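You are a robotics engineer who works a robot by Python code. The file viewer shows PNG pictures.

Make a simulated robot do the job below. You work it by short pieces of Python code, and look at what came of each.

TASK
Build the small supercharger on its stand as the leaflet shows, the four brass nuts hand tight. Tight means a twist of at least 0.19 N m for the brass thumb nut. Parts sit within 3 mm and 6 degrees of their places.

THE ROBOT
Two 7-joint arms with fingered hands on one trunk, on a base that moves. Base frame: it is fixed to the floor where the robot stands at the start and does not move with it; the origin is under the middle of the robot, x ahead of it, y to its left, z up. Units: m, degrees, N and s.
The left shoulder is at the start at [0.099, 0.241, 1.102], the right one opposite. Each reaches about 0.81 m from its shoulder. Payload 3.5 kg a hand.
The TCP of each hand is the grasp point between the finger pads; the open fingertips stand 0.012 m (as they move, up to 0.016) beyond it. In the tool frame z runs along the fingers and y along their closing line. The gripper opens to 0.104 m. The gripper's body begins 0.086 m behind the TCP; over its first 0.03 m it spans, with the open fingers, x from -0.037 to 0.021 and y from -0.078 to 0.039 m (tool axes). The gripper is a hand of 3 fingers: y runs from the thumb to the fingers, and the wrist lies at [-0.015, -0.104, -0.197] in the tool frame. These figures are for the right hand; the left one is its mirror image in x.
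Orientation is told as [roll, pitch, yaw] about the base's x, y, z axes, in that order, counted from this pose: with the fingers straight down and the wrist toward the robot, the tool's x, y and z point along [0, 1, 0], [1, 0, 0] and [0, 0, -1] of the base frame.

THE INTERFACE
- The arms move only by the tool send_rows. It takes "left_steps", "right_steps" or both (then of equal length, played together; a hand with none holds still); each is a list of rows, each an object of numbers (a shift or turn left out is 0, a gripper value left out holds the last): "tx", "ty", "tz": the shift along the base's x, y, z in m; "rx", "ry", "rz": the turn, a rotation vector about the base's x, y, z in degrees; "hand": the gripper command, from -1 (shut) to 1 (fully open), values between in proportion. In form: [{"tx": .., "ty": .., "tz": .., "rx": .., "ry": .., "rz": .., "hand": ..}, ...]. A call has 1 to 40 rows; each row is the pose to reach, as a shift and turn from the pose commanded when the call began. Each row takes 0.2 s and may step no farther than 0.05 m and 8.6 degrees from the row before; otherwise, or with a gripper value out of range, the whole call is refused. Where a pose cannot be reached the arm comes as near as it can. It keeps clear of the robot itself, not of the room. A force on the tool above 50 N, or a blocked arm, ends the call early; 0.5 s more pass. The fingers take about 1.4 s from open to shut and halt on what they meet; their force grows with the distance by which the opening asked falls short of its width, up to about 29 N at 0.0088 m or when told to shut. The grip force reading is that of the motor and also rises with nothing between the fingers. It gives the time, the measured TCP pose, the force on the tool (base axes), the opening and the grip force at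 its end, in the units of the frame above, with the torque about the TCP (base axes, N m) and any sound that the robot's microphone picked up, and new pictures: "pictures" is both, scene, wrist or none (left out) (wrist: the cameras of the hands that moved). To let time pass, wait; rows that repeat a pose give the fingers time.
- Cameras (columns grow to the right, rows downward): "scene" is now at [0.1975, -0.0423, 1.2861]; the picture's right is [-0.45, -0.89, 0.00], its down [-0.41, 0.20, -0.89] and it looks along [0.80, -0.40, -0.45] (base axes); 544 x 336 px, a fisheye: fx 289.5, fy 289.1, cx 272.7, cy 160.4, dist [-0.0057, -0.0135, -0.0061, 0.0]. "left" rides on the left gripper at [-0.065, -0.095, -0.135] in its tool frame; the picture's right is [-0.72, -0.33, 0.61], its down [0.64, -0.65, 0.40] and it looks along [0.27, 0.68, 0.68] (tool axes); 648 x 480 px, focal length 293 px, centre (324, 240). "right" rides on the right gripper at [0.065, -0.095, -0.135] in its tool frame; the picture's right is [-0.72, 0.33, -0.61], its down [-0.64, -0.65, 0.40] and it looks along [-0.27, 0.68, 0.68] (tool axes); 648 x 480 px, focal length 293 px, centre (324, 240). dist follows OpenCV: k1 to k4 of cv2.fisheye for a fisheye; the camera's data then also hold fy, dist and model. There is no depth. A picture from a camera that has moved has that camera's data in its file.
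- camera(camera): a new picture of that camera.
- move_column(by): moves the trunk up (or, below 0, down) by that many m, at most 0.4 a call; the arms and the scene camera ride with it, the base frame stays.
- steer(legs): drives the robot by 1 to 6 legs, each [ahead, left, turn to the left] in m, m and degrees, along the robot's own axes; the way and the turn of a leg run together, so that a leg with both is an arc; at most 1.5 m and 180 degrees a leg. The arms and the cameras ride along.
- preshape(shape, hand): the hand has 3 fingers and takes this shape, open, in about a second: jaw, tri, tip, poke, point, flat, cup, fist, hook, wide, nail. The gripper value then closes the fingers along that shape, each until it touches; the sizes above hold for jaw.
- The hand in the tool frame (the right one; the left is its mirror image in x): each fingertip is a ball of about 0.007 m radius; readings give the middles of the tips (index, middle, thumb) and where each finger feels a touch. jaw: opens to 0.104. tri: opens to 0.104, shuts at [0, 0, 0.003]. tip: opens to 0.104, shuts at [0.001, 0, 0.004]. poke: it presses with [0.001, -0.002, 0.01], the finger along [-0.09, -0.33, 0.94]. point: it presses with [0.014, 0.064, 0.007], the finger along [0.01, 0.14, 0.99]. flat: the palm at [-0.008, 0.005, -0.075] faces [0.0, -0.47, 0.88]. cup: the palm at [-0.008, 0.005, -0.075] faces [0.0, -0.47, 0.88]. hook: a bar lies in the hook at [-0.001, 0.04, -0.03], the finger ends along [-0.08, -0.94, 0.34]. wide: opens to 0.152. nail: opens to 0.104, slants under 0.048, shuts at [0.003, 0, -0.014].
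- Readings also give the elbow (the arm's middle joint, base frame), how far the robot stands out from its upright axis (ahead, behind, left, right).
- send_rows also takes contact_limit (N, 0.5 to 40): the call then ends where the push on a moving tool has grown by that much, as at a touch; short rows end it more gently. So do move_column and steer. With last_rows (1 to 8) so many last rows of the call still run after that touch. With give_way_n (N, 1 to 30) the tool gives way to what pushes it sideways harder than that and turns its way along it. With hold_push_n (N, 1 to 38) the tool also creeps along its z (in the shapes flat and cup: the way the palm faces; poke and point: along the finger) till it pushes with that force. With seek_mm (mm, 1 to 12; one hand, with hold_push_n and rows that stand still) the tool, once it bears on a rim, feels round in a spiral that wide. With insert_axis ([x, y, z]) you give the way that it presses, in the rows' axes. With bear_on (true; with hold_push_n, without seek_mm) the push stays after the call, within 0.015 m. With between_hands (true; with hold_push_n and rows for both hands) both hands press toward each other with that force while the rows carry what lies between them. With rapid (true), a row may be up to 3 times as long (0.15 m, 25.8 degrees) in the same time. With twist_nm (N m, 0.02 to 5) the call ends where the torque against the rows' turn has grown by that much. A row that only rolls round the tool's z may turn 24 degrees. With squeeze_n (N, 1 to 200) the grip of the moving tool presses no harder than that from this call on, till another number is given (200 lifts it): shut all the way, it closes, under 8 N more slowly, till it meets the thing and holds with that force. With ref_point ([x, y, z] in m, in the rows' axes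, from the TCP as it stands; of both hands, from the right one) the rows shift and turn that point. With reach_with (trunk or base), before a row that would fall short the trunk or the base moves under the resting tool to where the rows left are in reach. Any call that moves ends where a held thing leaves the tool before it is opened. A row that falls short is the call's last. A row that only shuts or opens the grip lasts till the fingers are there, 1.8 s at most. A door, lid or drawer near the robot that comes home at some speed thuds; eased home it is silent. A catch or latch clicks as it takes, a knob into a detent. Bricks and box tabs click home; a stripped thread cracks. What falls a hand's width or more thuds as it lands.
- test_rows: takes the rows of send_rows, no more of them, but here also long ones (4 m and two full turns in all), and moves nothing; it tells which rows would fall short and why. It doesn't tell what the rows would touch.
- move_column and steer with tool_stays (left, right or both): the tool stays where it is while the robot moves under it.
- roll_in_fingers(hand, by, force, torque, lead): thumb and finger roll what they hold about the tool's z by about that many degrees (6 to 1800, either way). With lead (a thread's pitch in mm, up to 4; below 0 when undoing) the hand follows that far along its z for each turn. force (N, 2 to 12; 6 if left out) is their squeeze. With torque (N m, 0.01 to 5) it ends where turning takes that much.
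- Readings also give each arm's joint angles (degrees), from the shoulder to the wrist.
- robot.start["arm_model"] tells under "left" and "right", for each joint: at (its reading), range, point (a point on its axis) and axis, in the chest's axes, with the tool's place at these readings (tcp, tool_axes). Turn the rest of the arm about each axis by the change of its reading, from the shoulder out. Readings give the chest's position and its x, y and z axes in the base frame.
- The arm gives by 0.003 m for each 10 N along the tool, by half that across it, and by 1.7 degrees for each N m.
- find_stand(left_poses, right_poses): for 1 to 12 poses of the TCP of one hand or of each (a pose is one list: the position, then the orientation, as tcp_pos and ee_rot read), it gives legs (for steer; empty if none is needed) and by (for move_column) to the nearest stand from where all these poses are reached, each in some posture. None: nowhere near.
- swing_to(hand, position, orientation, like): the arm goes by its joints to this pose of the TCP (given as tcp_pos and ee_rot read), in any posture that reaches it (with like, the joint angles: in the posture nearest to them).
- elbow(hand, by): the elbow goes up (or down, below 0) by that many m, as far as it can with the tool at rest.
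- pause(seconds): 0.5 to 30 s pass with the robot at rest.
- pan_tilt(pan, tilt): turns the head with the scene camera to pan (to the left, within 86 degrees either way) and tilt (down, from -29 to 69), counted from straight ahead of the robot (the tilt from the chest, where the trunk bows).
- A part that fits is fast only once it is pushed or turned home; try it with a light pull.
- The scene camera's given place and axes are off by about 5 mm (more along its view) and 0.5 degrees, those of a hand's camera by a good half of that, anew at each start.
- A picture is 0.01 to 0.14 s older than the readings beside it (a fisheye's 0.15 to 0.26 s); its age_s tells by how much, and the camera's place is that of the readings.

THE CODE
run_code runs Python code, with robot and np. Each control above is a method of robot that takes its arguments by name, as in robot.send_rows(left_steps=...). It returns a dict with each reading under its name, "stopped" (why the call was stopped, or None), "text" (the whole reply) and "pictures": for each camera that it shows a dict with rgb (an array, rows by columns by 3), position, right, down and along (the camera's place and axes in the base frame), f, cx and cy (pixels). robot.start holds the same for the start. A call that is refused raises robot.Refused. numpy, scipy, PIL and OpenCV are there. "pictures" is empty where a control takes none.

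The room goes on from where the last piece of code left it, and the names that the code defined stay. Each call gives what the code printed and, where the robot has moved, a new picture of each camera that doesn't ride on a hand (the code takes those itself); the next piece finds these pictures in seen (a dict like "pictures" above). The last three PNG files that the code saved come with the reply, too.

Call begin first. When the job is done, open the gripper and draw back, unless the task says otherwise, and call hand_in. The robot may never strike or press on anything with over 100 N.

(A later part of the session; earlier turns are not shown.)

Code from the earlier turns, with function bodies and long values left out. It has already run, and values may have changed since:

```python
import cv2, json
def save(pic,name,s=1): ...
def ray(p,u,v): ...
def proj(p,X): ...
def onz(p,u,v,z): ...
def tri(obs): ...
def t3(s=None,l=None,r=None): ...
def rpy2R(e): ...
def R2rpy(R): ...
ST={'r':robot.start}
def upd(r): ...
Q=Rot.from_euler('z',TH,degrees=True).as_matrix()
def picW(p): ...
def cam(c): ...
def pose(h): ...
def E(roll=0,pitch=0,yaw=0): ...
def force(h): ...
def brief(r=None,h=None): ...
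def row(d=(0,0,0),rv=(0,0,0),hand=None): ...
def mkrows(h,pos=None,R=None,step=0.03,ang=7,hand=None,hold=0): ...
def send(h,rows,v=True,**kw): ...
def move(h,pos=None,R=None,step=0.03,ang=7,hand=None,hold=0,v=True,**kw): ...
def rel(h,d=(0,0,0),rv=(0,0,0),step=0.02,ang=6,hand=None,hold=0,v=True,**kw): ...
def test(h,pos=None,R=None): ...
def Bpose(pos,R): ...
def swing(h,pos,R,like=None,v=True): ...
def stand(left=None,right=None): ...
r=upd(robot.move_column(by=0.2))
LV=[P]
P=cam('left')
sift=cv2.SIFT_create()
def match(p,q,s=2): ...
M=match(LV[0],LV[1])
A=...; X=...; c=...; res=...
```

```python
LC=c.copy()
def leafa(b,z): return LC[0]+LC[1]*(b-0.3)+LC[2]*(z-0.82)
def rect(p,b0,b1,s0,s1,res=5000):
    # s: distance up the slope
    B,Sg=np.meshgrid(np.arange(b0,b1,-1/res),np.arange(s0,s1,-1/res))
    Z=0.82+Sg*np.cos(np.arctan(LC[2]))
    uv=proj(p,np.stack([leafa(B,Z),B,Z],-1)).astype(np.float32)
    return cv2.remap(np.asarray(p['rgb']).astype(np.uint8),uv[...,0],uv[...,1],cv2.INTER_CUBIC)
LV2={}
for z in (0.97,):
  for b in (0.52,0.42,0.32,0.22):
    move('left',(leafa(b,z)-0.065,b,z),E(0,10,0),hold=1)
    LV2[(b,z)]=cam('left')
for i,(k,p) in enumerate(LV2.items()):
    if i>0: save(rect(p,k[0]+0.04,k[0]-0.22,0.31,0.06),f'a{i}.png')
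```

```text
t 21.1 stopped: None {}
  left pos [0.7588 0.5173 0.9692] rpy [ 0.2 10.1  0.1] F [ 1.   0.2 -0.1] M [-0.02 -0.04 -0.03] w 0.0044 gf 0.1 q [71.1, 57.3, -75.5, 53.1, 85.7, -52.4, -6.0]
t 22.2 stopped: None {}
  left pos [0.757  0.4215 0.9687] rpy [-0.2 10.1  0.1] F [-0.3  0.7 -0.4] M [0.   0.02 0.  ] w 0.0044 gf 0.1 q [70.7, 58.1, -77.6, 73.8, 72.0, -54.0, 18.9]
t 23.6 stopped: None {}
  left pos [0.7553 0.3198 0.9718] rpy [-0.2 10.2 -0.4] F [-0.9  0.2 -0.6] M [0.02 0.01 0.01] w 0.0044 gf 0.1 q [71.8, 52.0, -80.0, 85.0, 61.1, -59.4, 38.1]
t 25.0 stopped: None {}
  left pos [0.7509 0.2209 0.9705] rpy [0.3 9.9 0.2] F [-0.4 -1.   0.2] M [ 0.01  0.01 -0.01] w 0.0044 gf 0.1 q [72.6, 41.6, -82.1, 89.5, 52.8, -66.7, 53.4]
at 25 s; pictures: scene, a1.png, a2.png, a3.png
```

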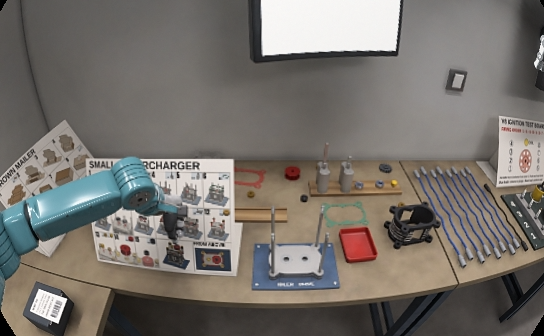

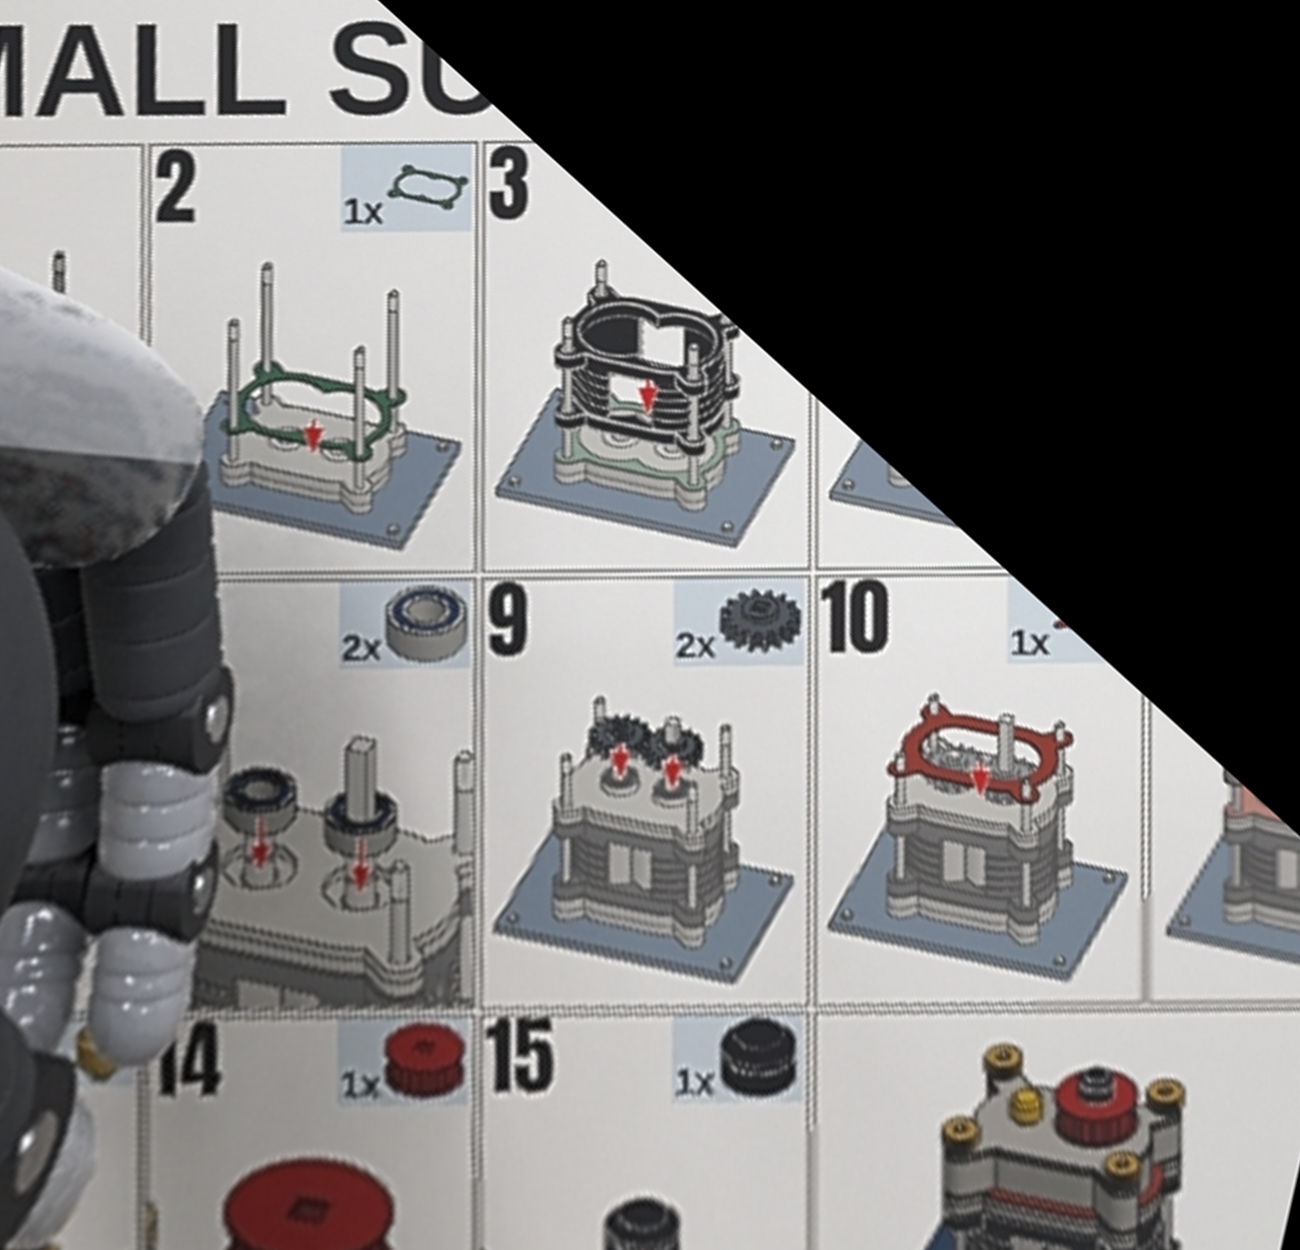

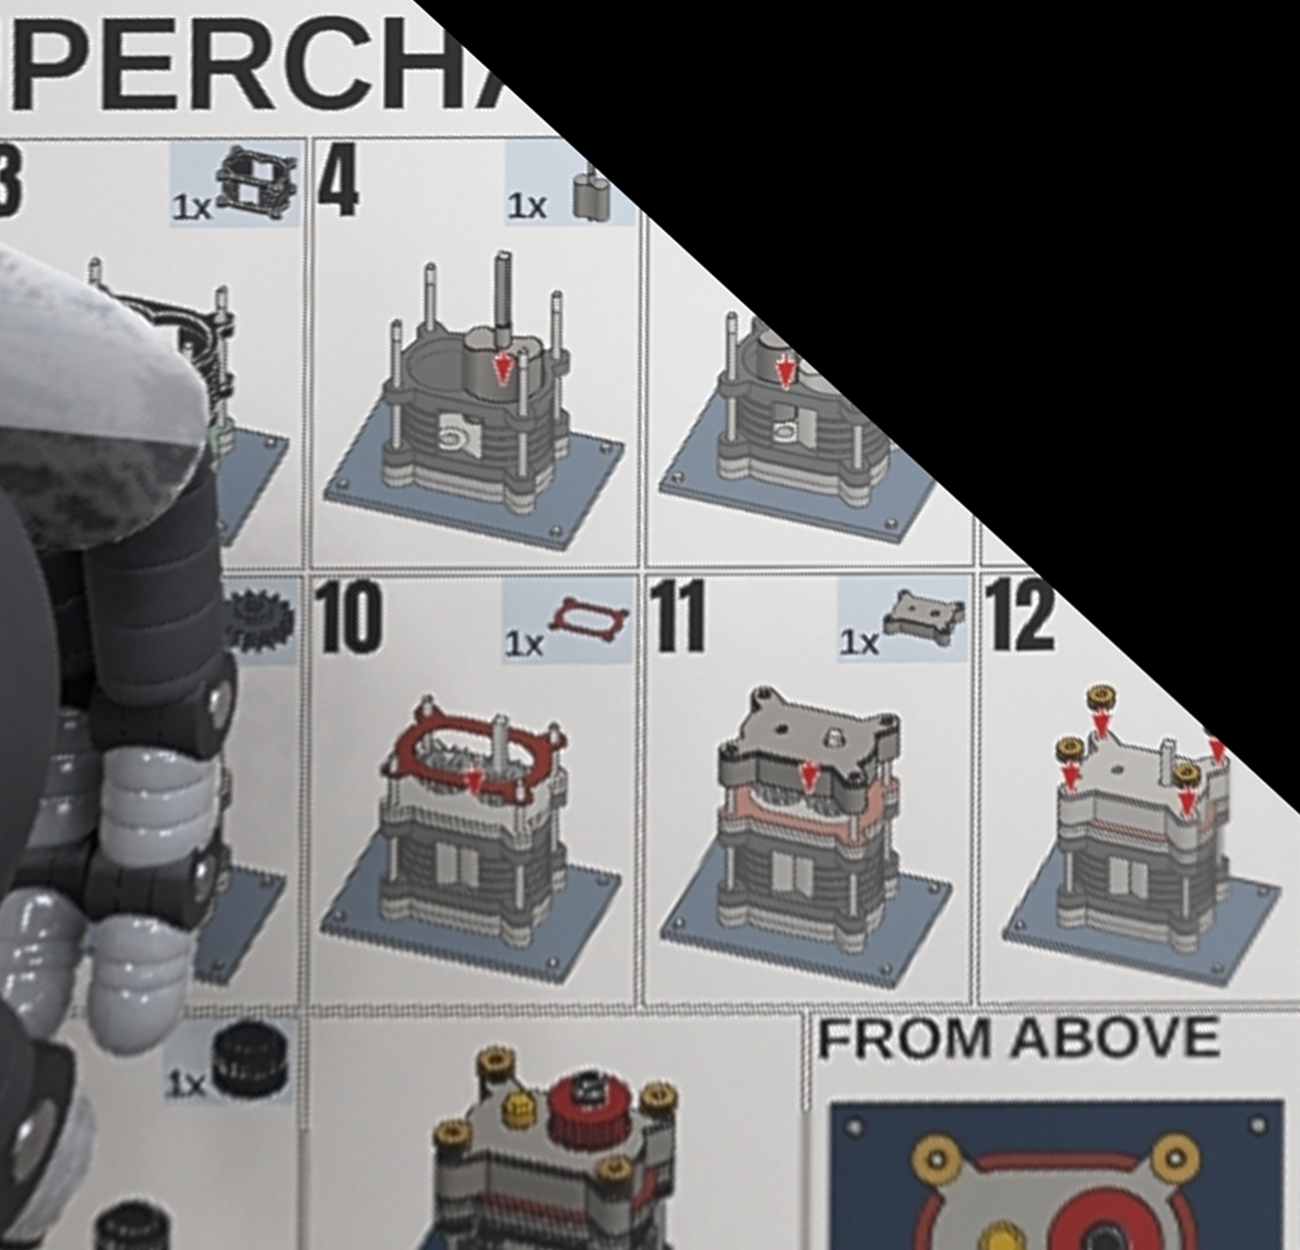

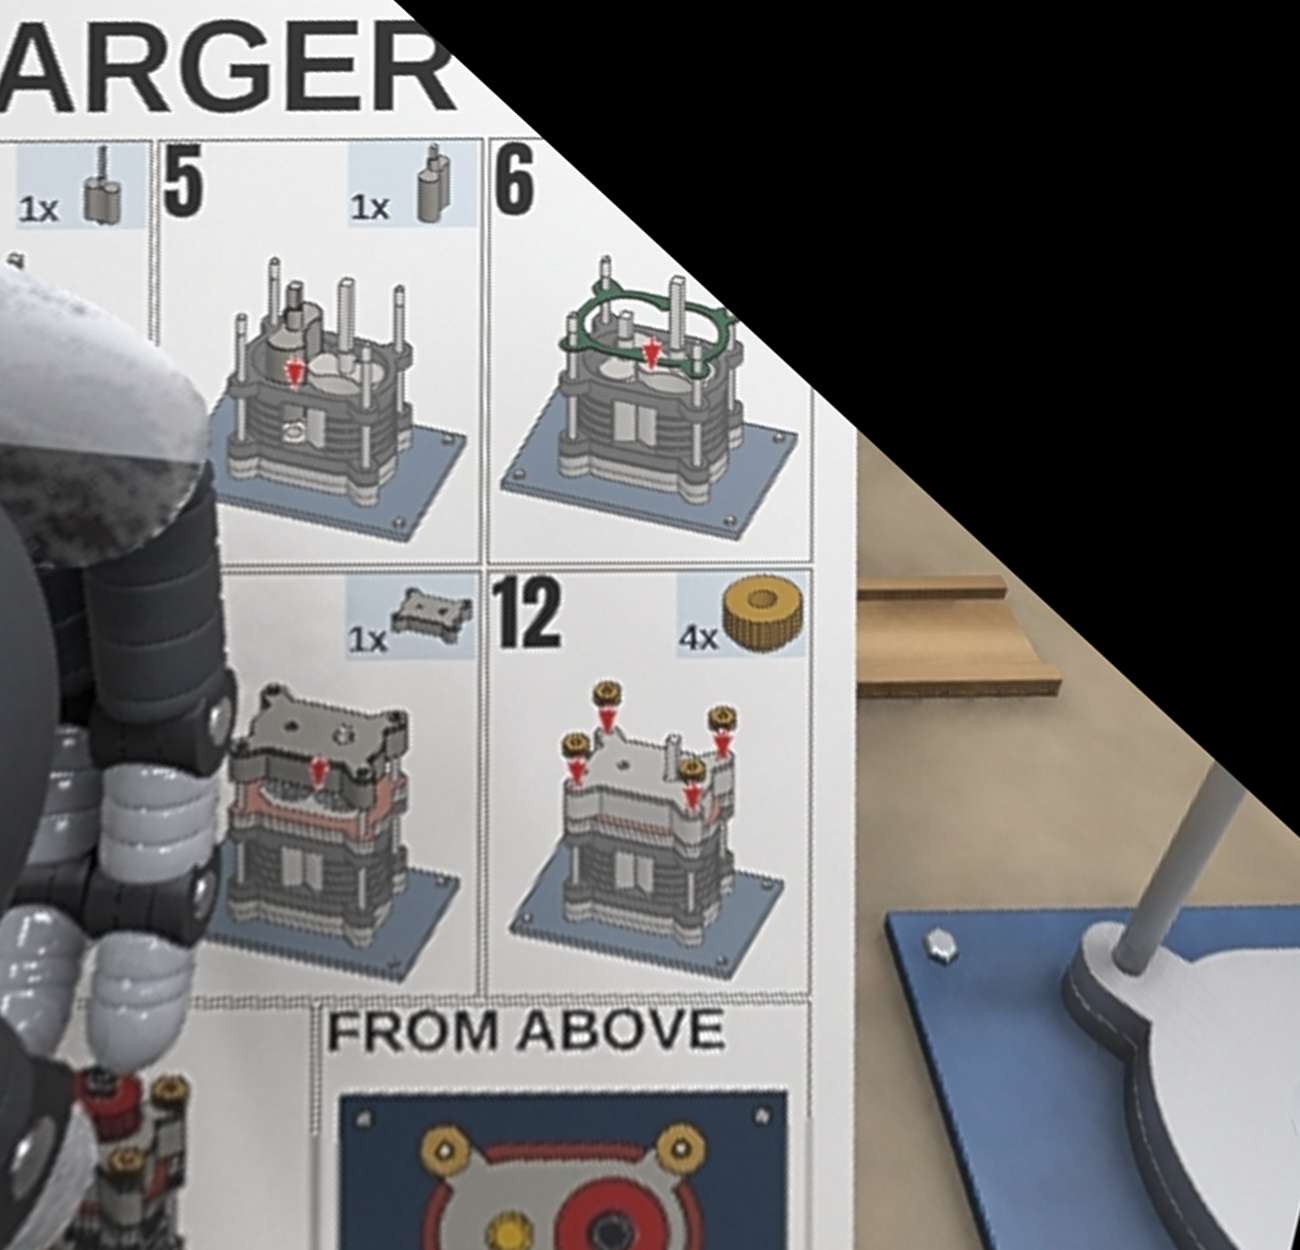

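```python
for b,z in ((0.25,0.90),(0.40,0.90),(0.52,0.90)):
    move('left',(leafa(b,z)-0.065,b,z),E(0,10,0),hold=1,v=False)
    LV2[(b,z)]=cam('left')
move('left',(0.70,0.45,1.05),E(0,0,0))
save(rect(LV2[(0.52,0.97)],0.53,0.33,0.30,0.09,6000),'a1.png')
save(rect(LV2[(0.52,0.90)],0.53,0.29,0.20,0.0,6000),'a2.png')
save(np.vstack([rect(LV2[(0.40,0.90)],0.39,0.19,0.11,0.0,6000),rect(LV2[(0.25,0.90)],0.27,0.07,0.11,0.0,6000)[:,:1201]][:2]) if 0 else np.vstack([rect(LV2[(0.40,0.90)],0.39,0.19,0.11,0.0,6000)[:,:1190],rect(LV2[(0.25,0.90)],0.27,0.07,0.11,0.0,6000)[:,:1190]]),'a3.png')
```

```text
t 31.1 stopped: None {}
  left pos [0.7006 0.4518 1.0489] rpy [-0.1 -0.1  0.3] F [ 0.9 -0.   0.1] M [-0.    0.01 -0.02] w 0.0044 gf 0.1 q [69.9, 79.2, -73.5, 99.1, 69.2, -49.6, 26.2]
at 31 s; pictures: scene, a1.png, a2.png, a3.png
```

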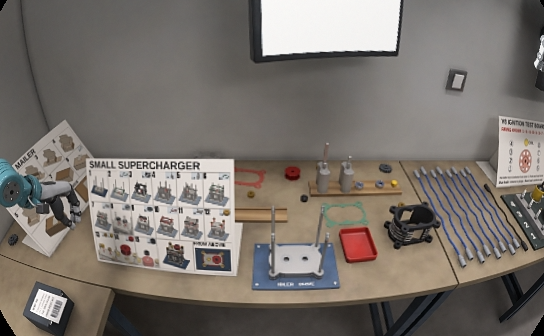

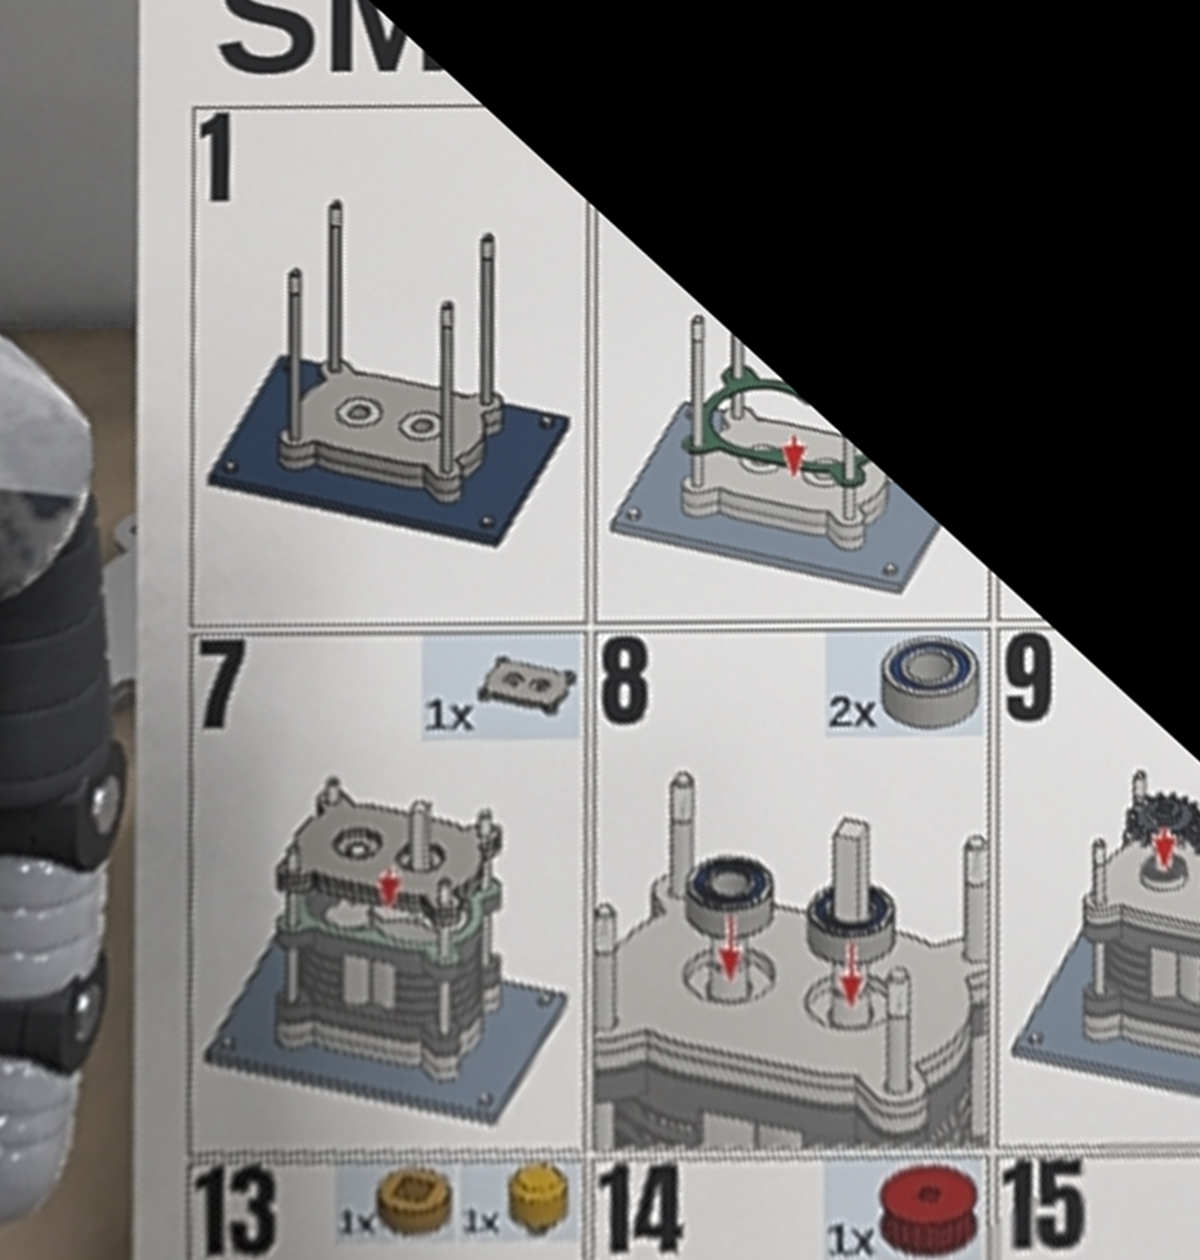

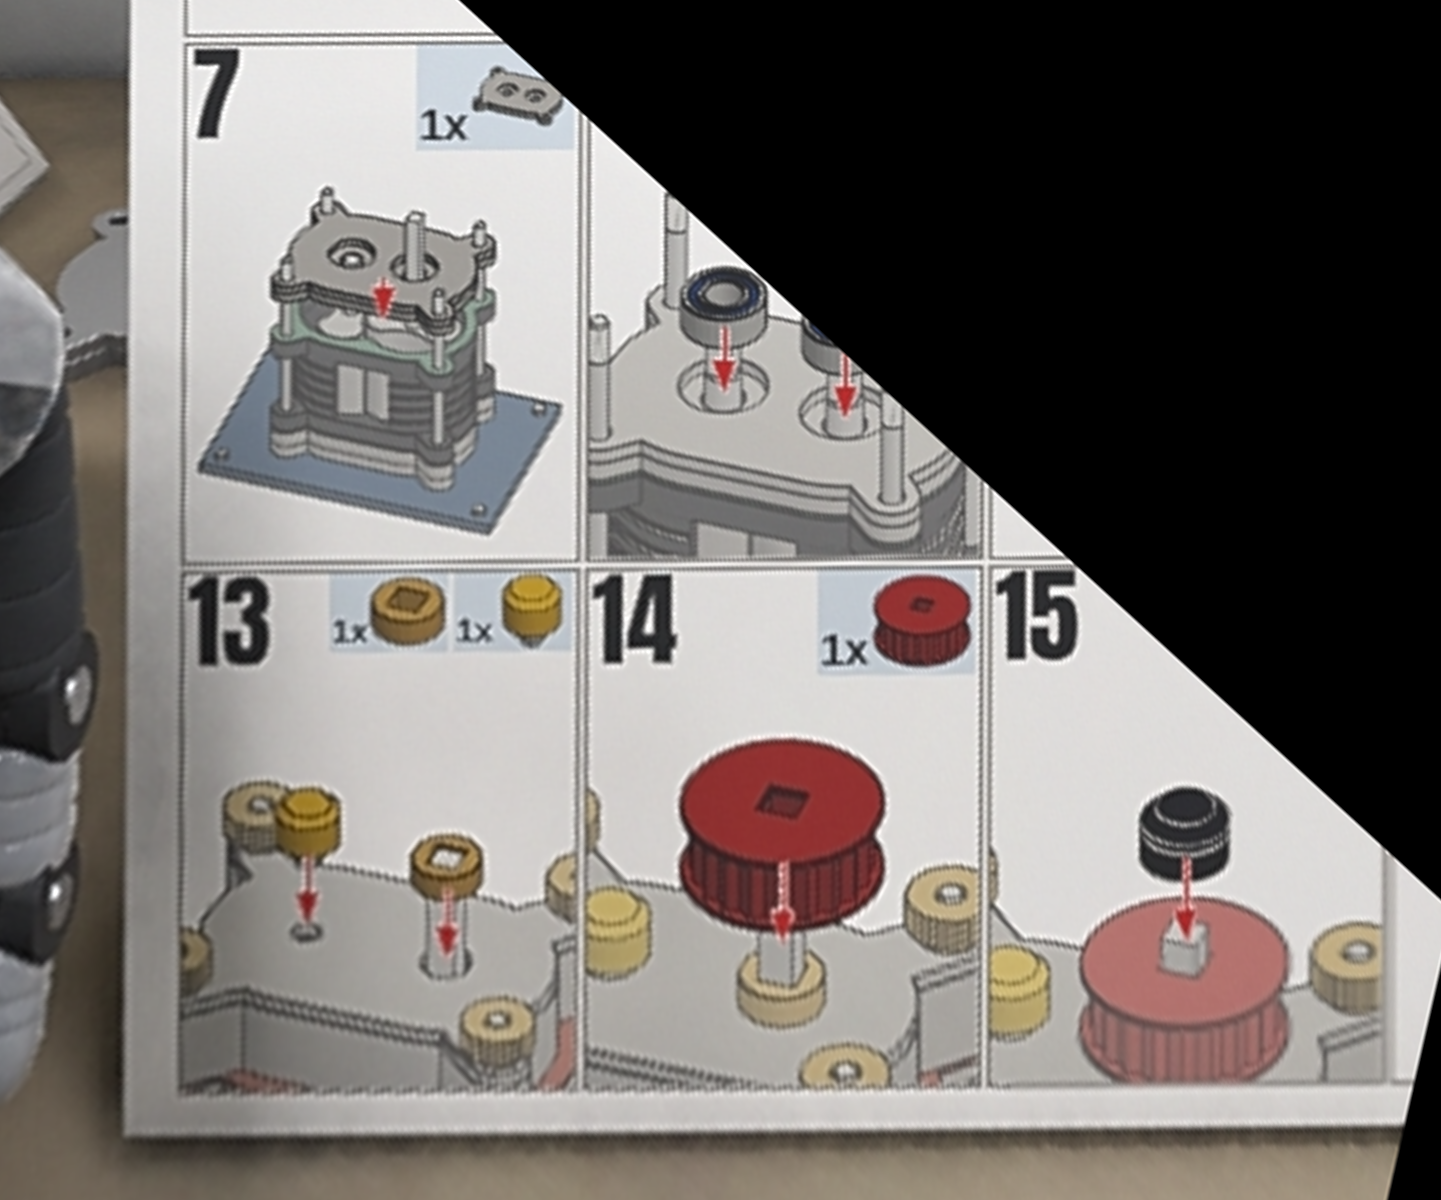

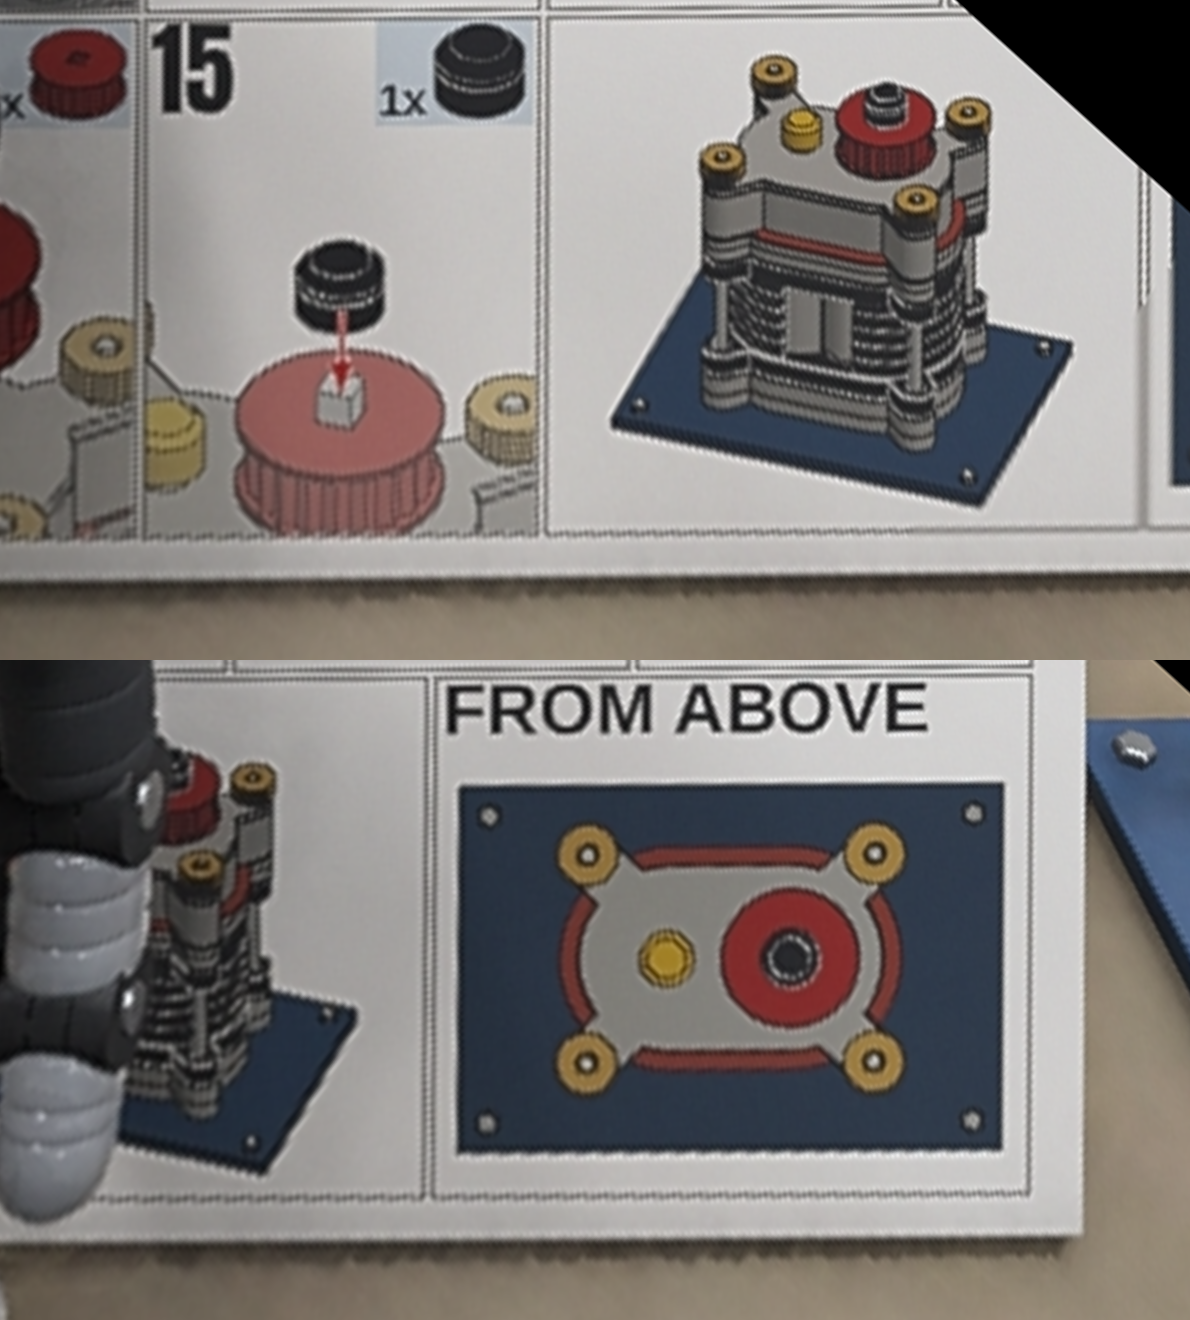

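```python
move('left',(0.72,0.45,1.22),E(0,0,0),v=False)
print(test('left',(0.90,0.5,1.22),E(0,0,0)))
r=upd(robot.steer(legs=[[0.1,0,0]])); print(r['robot x, y, heading'],r['stopped'])
move('left',(0.98,0.5,1.22),E(0,0,0))
P=cam('left'); save(P,'a.png',2); V1=P
r=upd(robot.pan_tilt(pan=50,tilt=35)); save(r['pictures']['scene'],'b.png',2)
```

```text
left hand would fall short: row 6, 7 (row 6: the arm is stretched; short by 0.015 m and 0.0 degrees; no clear posture reaches the last pose from here; it does with the base 0.1 m ahead and 0.0 to the left; it does with the tool turned by [14.0, -27.0, 0.0] degrees about the base axes; with reach_with the robot looks for a place from which the rows are in reach)
left fingertips at the last pose, as now bent (base frame): [[1.017, 0.201, 1.217], [1.022, 0.217, 1.217], [0.999, 0.213, 1.218]]
[0.2928, -0.0885, -17.3] None
t 36.3 stopped: None {}
  left pos [0.9551 0.492  1.2196] rpy [-0.2  0.  -0.2] F [ 0.3 -0.  -0.1] M [-0.   -0.02  0.  ] w 0.0044 gf 0.0 q [102.1, 32.3, -60.9, 12.2, 72.3, -69.7, -23.1]
at 38 s; pictures: scene, a.png, b.png
```

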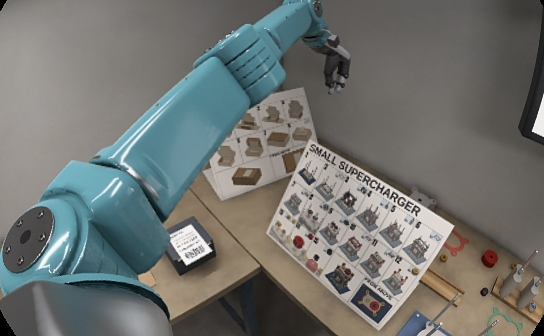

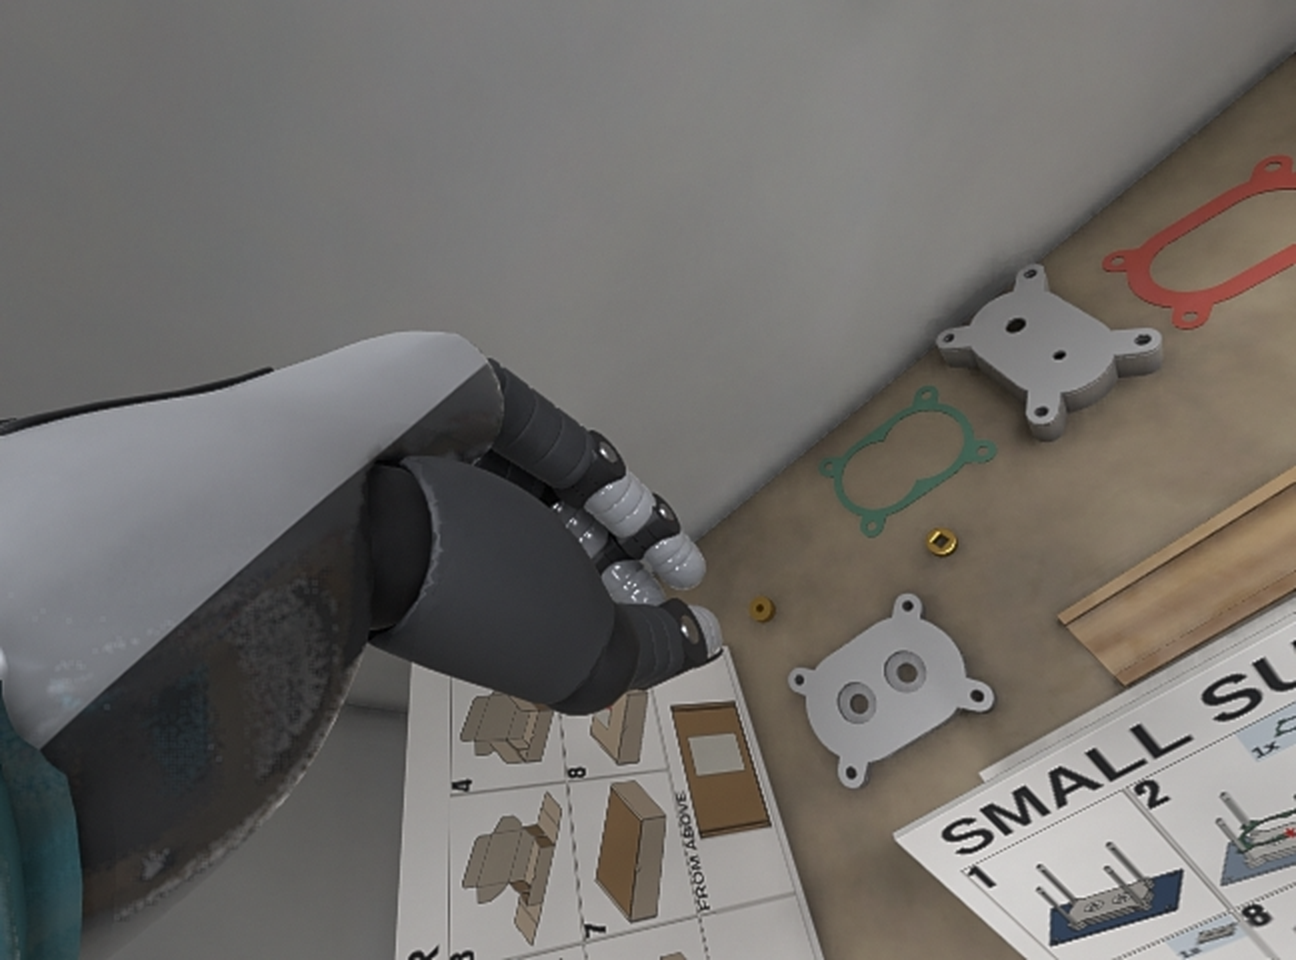

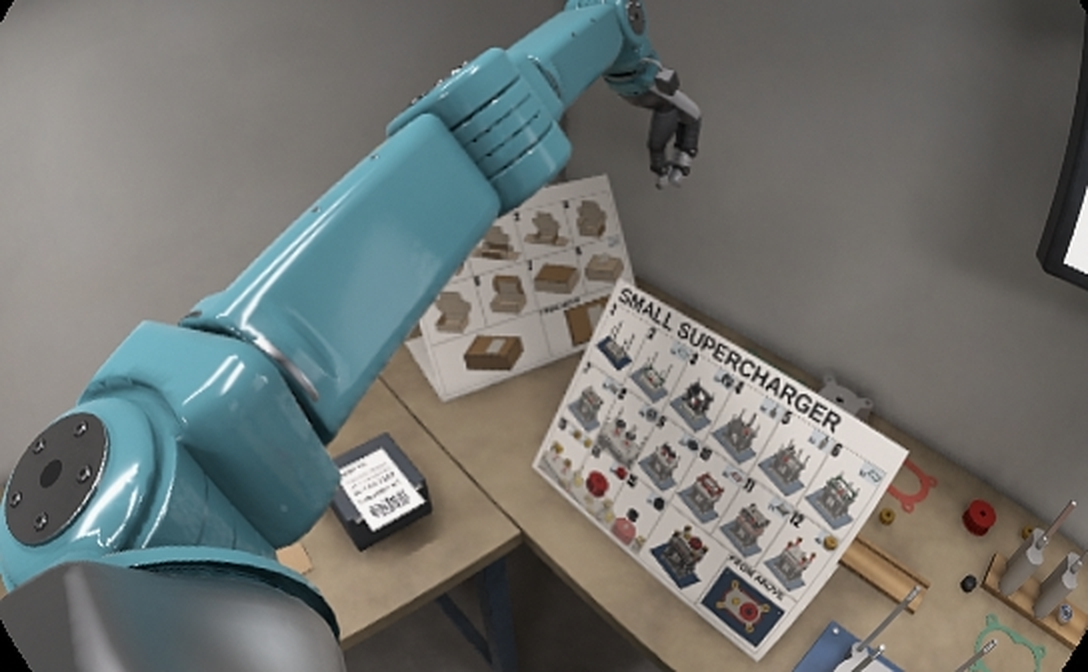

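```python
SV=[V1]
move('left',(0.93,0.28,1.22),E(0,0,0)); P=cam('left'); SV.append(P); save(P,'a.png',2)
move('left',(0.90,0.0,1.20),E(0,0,-10)); P=cam('left'); SV.append(P); save(P,'b.png',2)
move('left',(0.88,0.3,1.25),E(0,0,0),v=False)
print(test('left',(0.78,0.70,1.25),E(0,0,50)))
move('left',(0.78,0.70,1.25),E(0,0,50)); P=cam('left'); SV.append(P); save(P,'c.png',2)
```

```text
t 40.2 stopped: None {}
  left pos [0.9283 0.2814 1.2209] rpy [0.2 0.  0. ] F [0.4 0.2 0.9] M [0.01 0.01 0.  ] w 0.0044 gf 0.0 q [94.5, 40.1, -68.8, 74.5, 64.8, -79.8, 31.5]
t 42.6 stopped: None {}
  left pos [ 0.9003 -0.0008  1.2016] rpy [ 0.3  0.1 -9.6] F [-0.3 -0.5  0.2] M [-0.01  0.03 -0.04] w 0.0044 gf 0.1 q [94.3, 7.1, -73.2, 68.9, 56.1, -82.2, 49.3]
every row is in reach
left fingertips at the last pose, as now bent (base frame): [[0.968, 0.435, 1.246], [0.959, 0.449, 1.246], [0.947, 0.429, 1.247]]
t 48.6 stopped: None {}
  left pos [0.7825 0.6992 1.2514] rpy [ 0.2  0.  50.1] F [ 1.4  0.4 -0.2] M [-0.01 -0.03  0.  ] w 0.0044 gf 0.0 q [96.0, 68.2, -59.2, 51.7, 51.5, -83.2, 25.7]
at 49 s; pictures: scene, a.png, b.png, c.png
```

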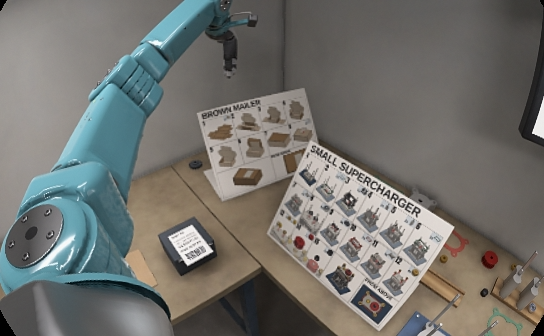

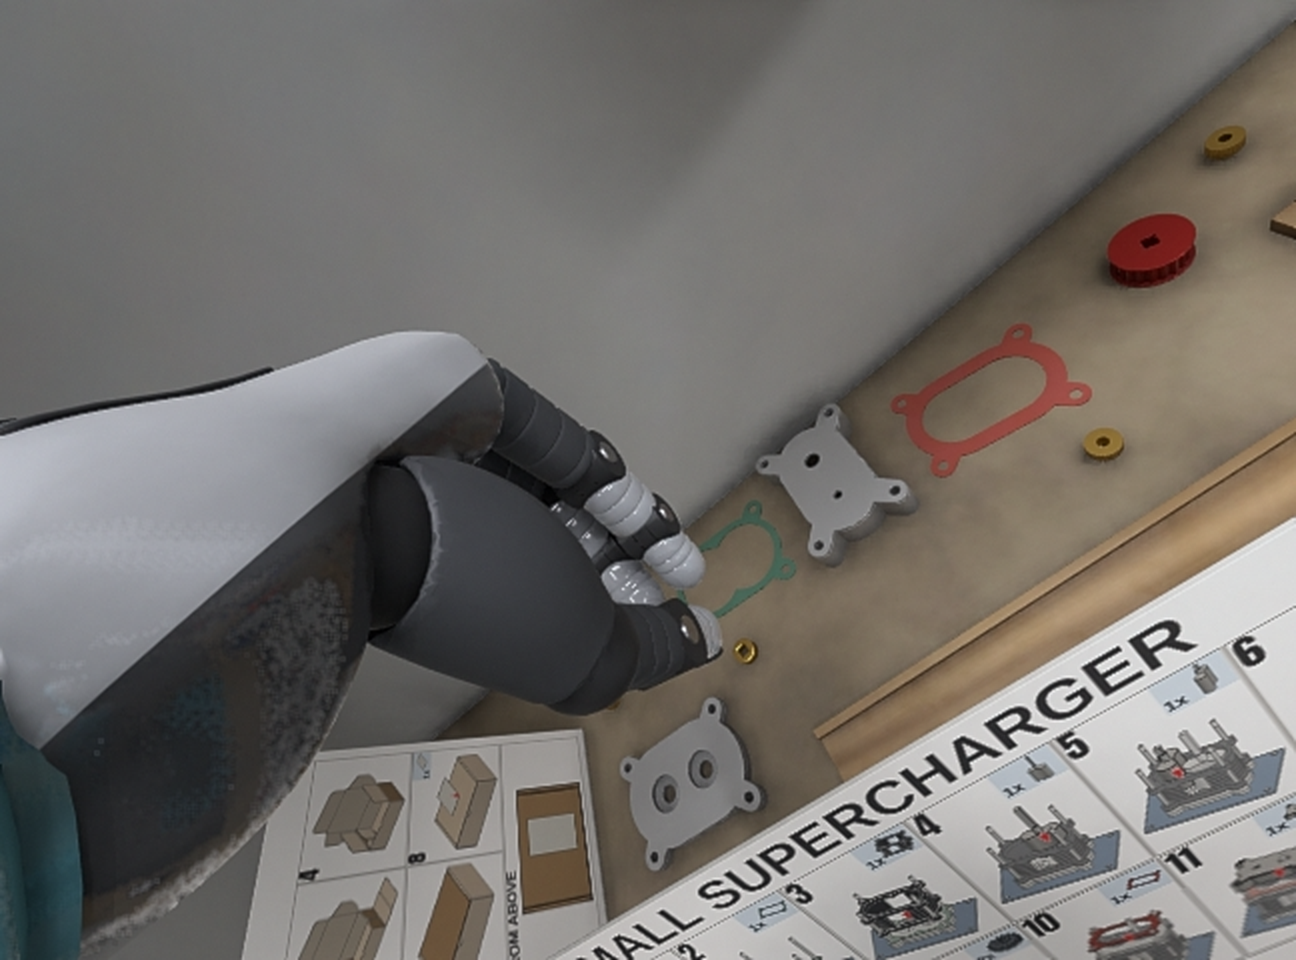

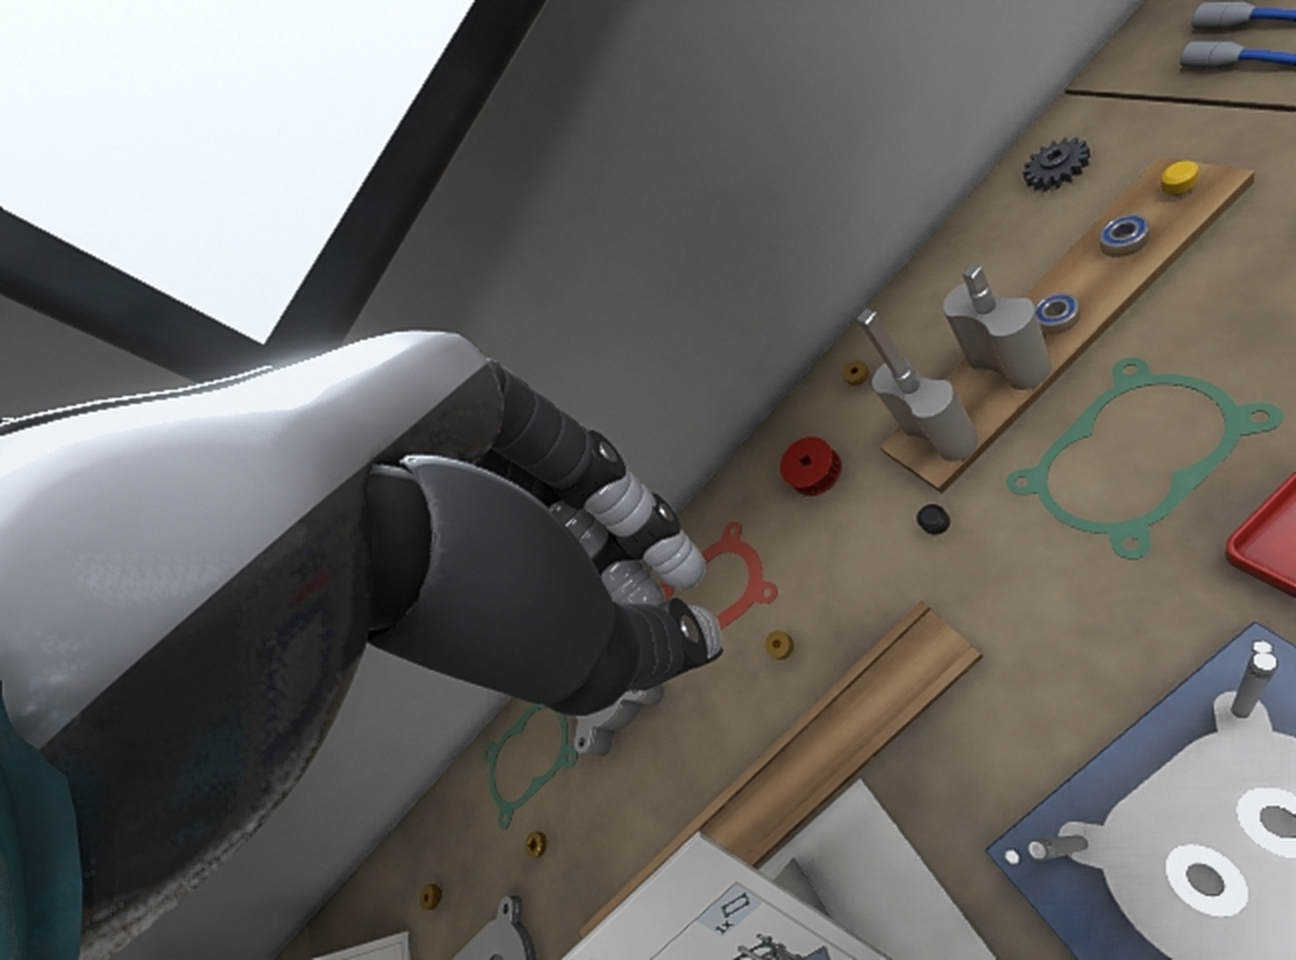

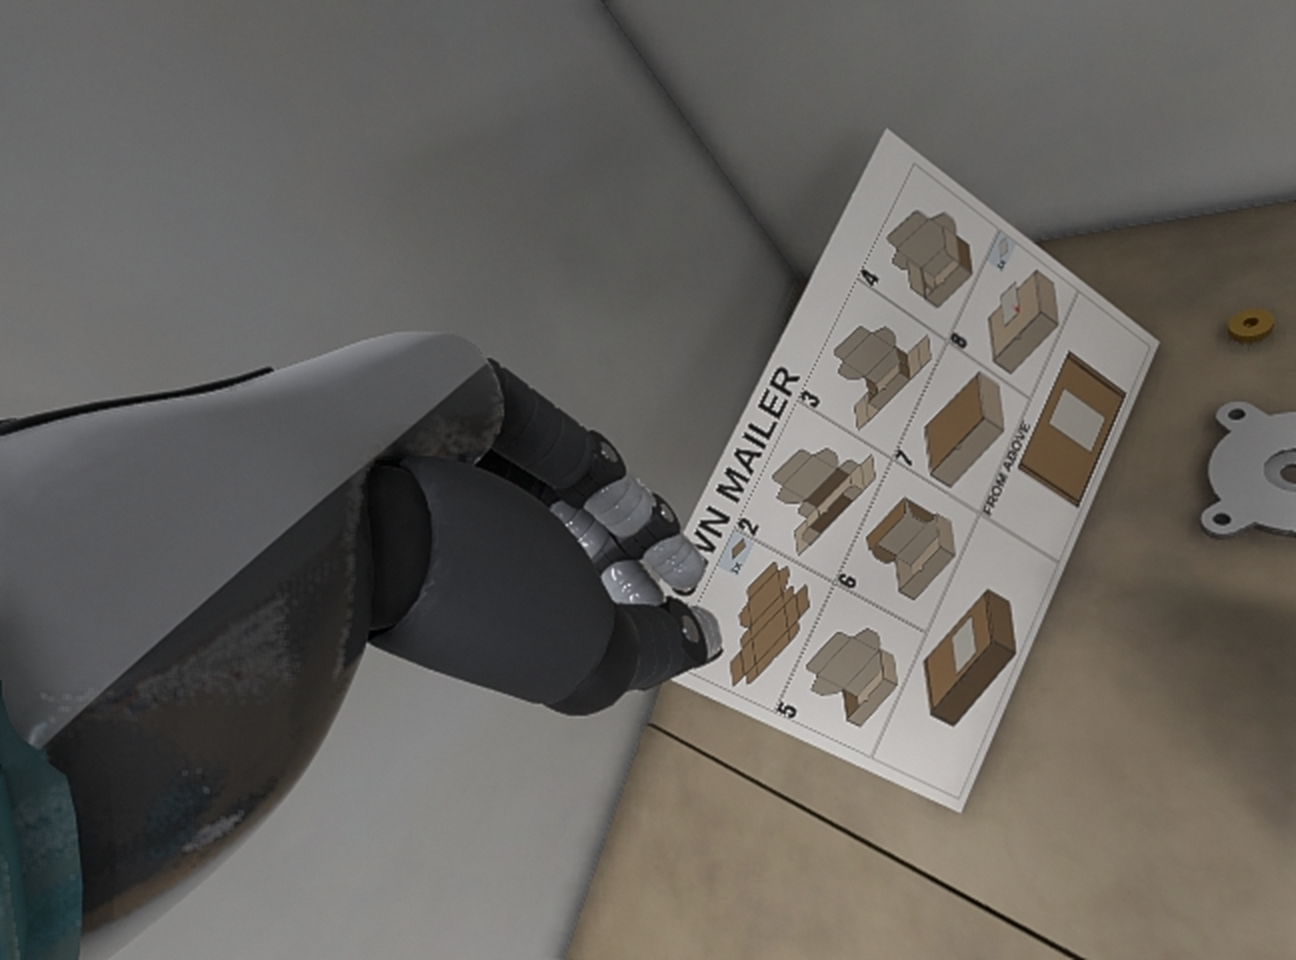

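```python
def T(*obs): # (pic,u,v) in 2x px
    X,e=tri([(p,u/2-0.25,v/2-0.25) for p,u,v in obs]); return X,e
A,B,C,D=SV
print('nutL',T((A,763,608),(C,430,895),(D,1250,323)))
print('nutM',T((B,1103,441),(C,777,643)))
print('nutB',T((B,1225,138),(C,854,371)))
print('spacer',T((A,942,541),(B,745,650),(C,535,843)))
print('pulley',T((B,1150,241),(C,806,461)))
print('red holes',T((A,1118,262),(B,902,404)),T((A,1187,316),(B,943,466)),T((A,1274,167),(B,1018,333),(C,733,531)),T((B,1077,394),(C,768,593)))
print('green2',T((A,927,396),(B,753,510)),T((A,985,451),(B,786,569)),T((A,828,468),(C,491,752)),T((A,872,526),(C,505,819)))
print('cover',T((A,1031,273),(B,828,411)),T((A,949,339),(B,765,464)),T((A,1143,340),(B,896,490)),T((A,1042,412),(B,819,545)),T((A,1016,325),(B,812,461)),T((A,1059,355),(B,837,494)))
print('bplate',T((A,908,605),(B,712,708)),T((A,799,680),(B,628,768),(D,1236,413)),T((A,977,695),(B,749,797)),T((A,851,773),(B,654,858),(D,1221,518)))
print('mailer',T((A,728,645),(B,583,730),(D,1160,343)),T((B,316,761),(D,886,128)),onz(D,962/2,812/2,0.82))
print('leafTL',T((A,893,832),(LV[1],451,241)))
print('wall',onz(A,640,30,0.82),onz(A,360,262,.82),onz(D,325,365,.82),onz(D,284,478,.82))
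print('monitor',T((C,240,400),(C,240,400)) if 0 else '')
print('gearL',onz(LV[1],396/2,928/2,0.825))
move('left',(0.72,0.45,1.25),E(0,0,0),v=False)
r=upd(robot.pan_tilt(pan=-10,tilt=45))
move('right',(0.80,-0.40,1.15),E(0,0,0),hand=-0.9); P=cam('right'); SV.append(P); save(P,'a.png',2)
move('right',(0.82,-0.55,1.10),E(0,10,0)); P=cam('right'); SV.append(P); save(P,'b.png',2)
```

```text
nutL (array([1.1441, 0.5815, 0.8336]), [1.9, 2.5, 4.1])
nutM (array([1.0511, 0.0643, 0.8381]), [0.7, 0.7])
nutB (array([ 1.1969, -0.1812,  0.8425]), [1.1, 1.1])
spacer (array([1.093 , 0.4126, 0.8289]), [0.9, 1.7, 0.9])
pulley (array([ 1.1595, -0.0796,  0.8489]), [1.3, 1.3])
red holes (array([1.204 , 0.1422, 0.8294]), [0.6, 0.6]) (array([1.1237, 0.158 , 0.8288]), [0.5, 0.5]) (array([1.1839, 0.0265, 0.8269]), [0.7, 2.0, 1.4]) (array([1.1017, 0.0422, 0.8252]), [1.1, 1.1])
green2 (array([1.2198, 0.329 , 0.8296]), [0.4, 0.4]) (array([1.135 , 0.3333, 0.8324]), [0.8, 0.8]) (array([1.2336, 0.4463, 0.8179]), [1.1, 1.1]) (array([1.1468, 0.4498, 0.822 ]), [1.0, 1.0])
cover (array([1.229 , 0.2   , 0.8652]), [1.2, 1.2]) (array([1.2325, 0.2839, 0.8618]), [0.7, 0.7]) (array([1.1141, 0.2037, 0.8615]), [0.4, 0.4]) (array([1.1169, 0.2879, 0.8618]), [0.8, 0.8]) (array([1.1946, 0.2439, 0.8652]), [0.1, 0.1]) (array([1.1468, 0.2455, 0.8641]), [0.6, 0.6])
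bplate (array([1.0597, 0.4678, 0.8415]), [0.4, 0.4]) (array([1.0606, 0.5826, 0.8445]), [1.6, 1.5, 2.6]) (array([0.9756, 0.4691, 0.8425]), [0.2, 0.2]) (array([0.9767, 0.5834, 0.8456]), [1.4, 1.4, 2.4])
mailer (array([1.1319, 0.6327, 0.8354]), [0.3, 2.0, 1.8]) (array([1.1664, 0.787 , 1.0682]), [16.7, 16.7]) [0.7234 0.7064 0.82  ]
leafTL (array([0.8958, 0.5059, 1.0901]), [0.4, 0.4])
wall [ 1.2668 -0.0686  0.82  ] [1.2666 0.5801 0.82  ] [0.6664 1.021  0.82  ] [0.429  1.0284 0.82  ]
monitor 
gearL [0.7544 0.9587 0.825 ]
t 55.3 stopped: None {}
  right pos [ 0.8005 -0.3999  1.1465] rpy [0.1 0.2 0. ] F [-0.6  0.6  0.3] M [-0.   -0.02 -0.01] w 0.0045 gf 0.1 q [-26.1, 120.4, 16.2, 106.0, -91.9, 36.2, -140.7]
t 57.4 stopped: None {}
  right pos [ 0.8124 -0.506   1.1168] rpy [-0.4  7.  -0.1] F [ 0.3 -0.1  0.3] M [ 0.03  0.01 -0.01] w 0.005 gf 0.1 q [-65.2, 107.4, 63.9, 80.3, -87.0, 56.0, -172.6]
at 57 s; pictures: scene, a.png, b.png
```

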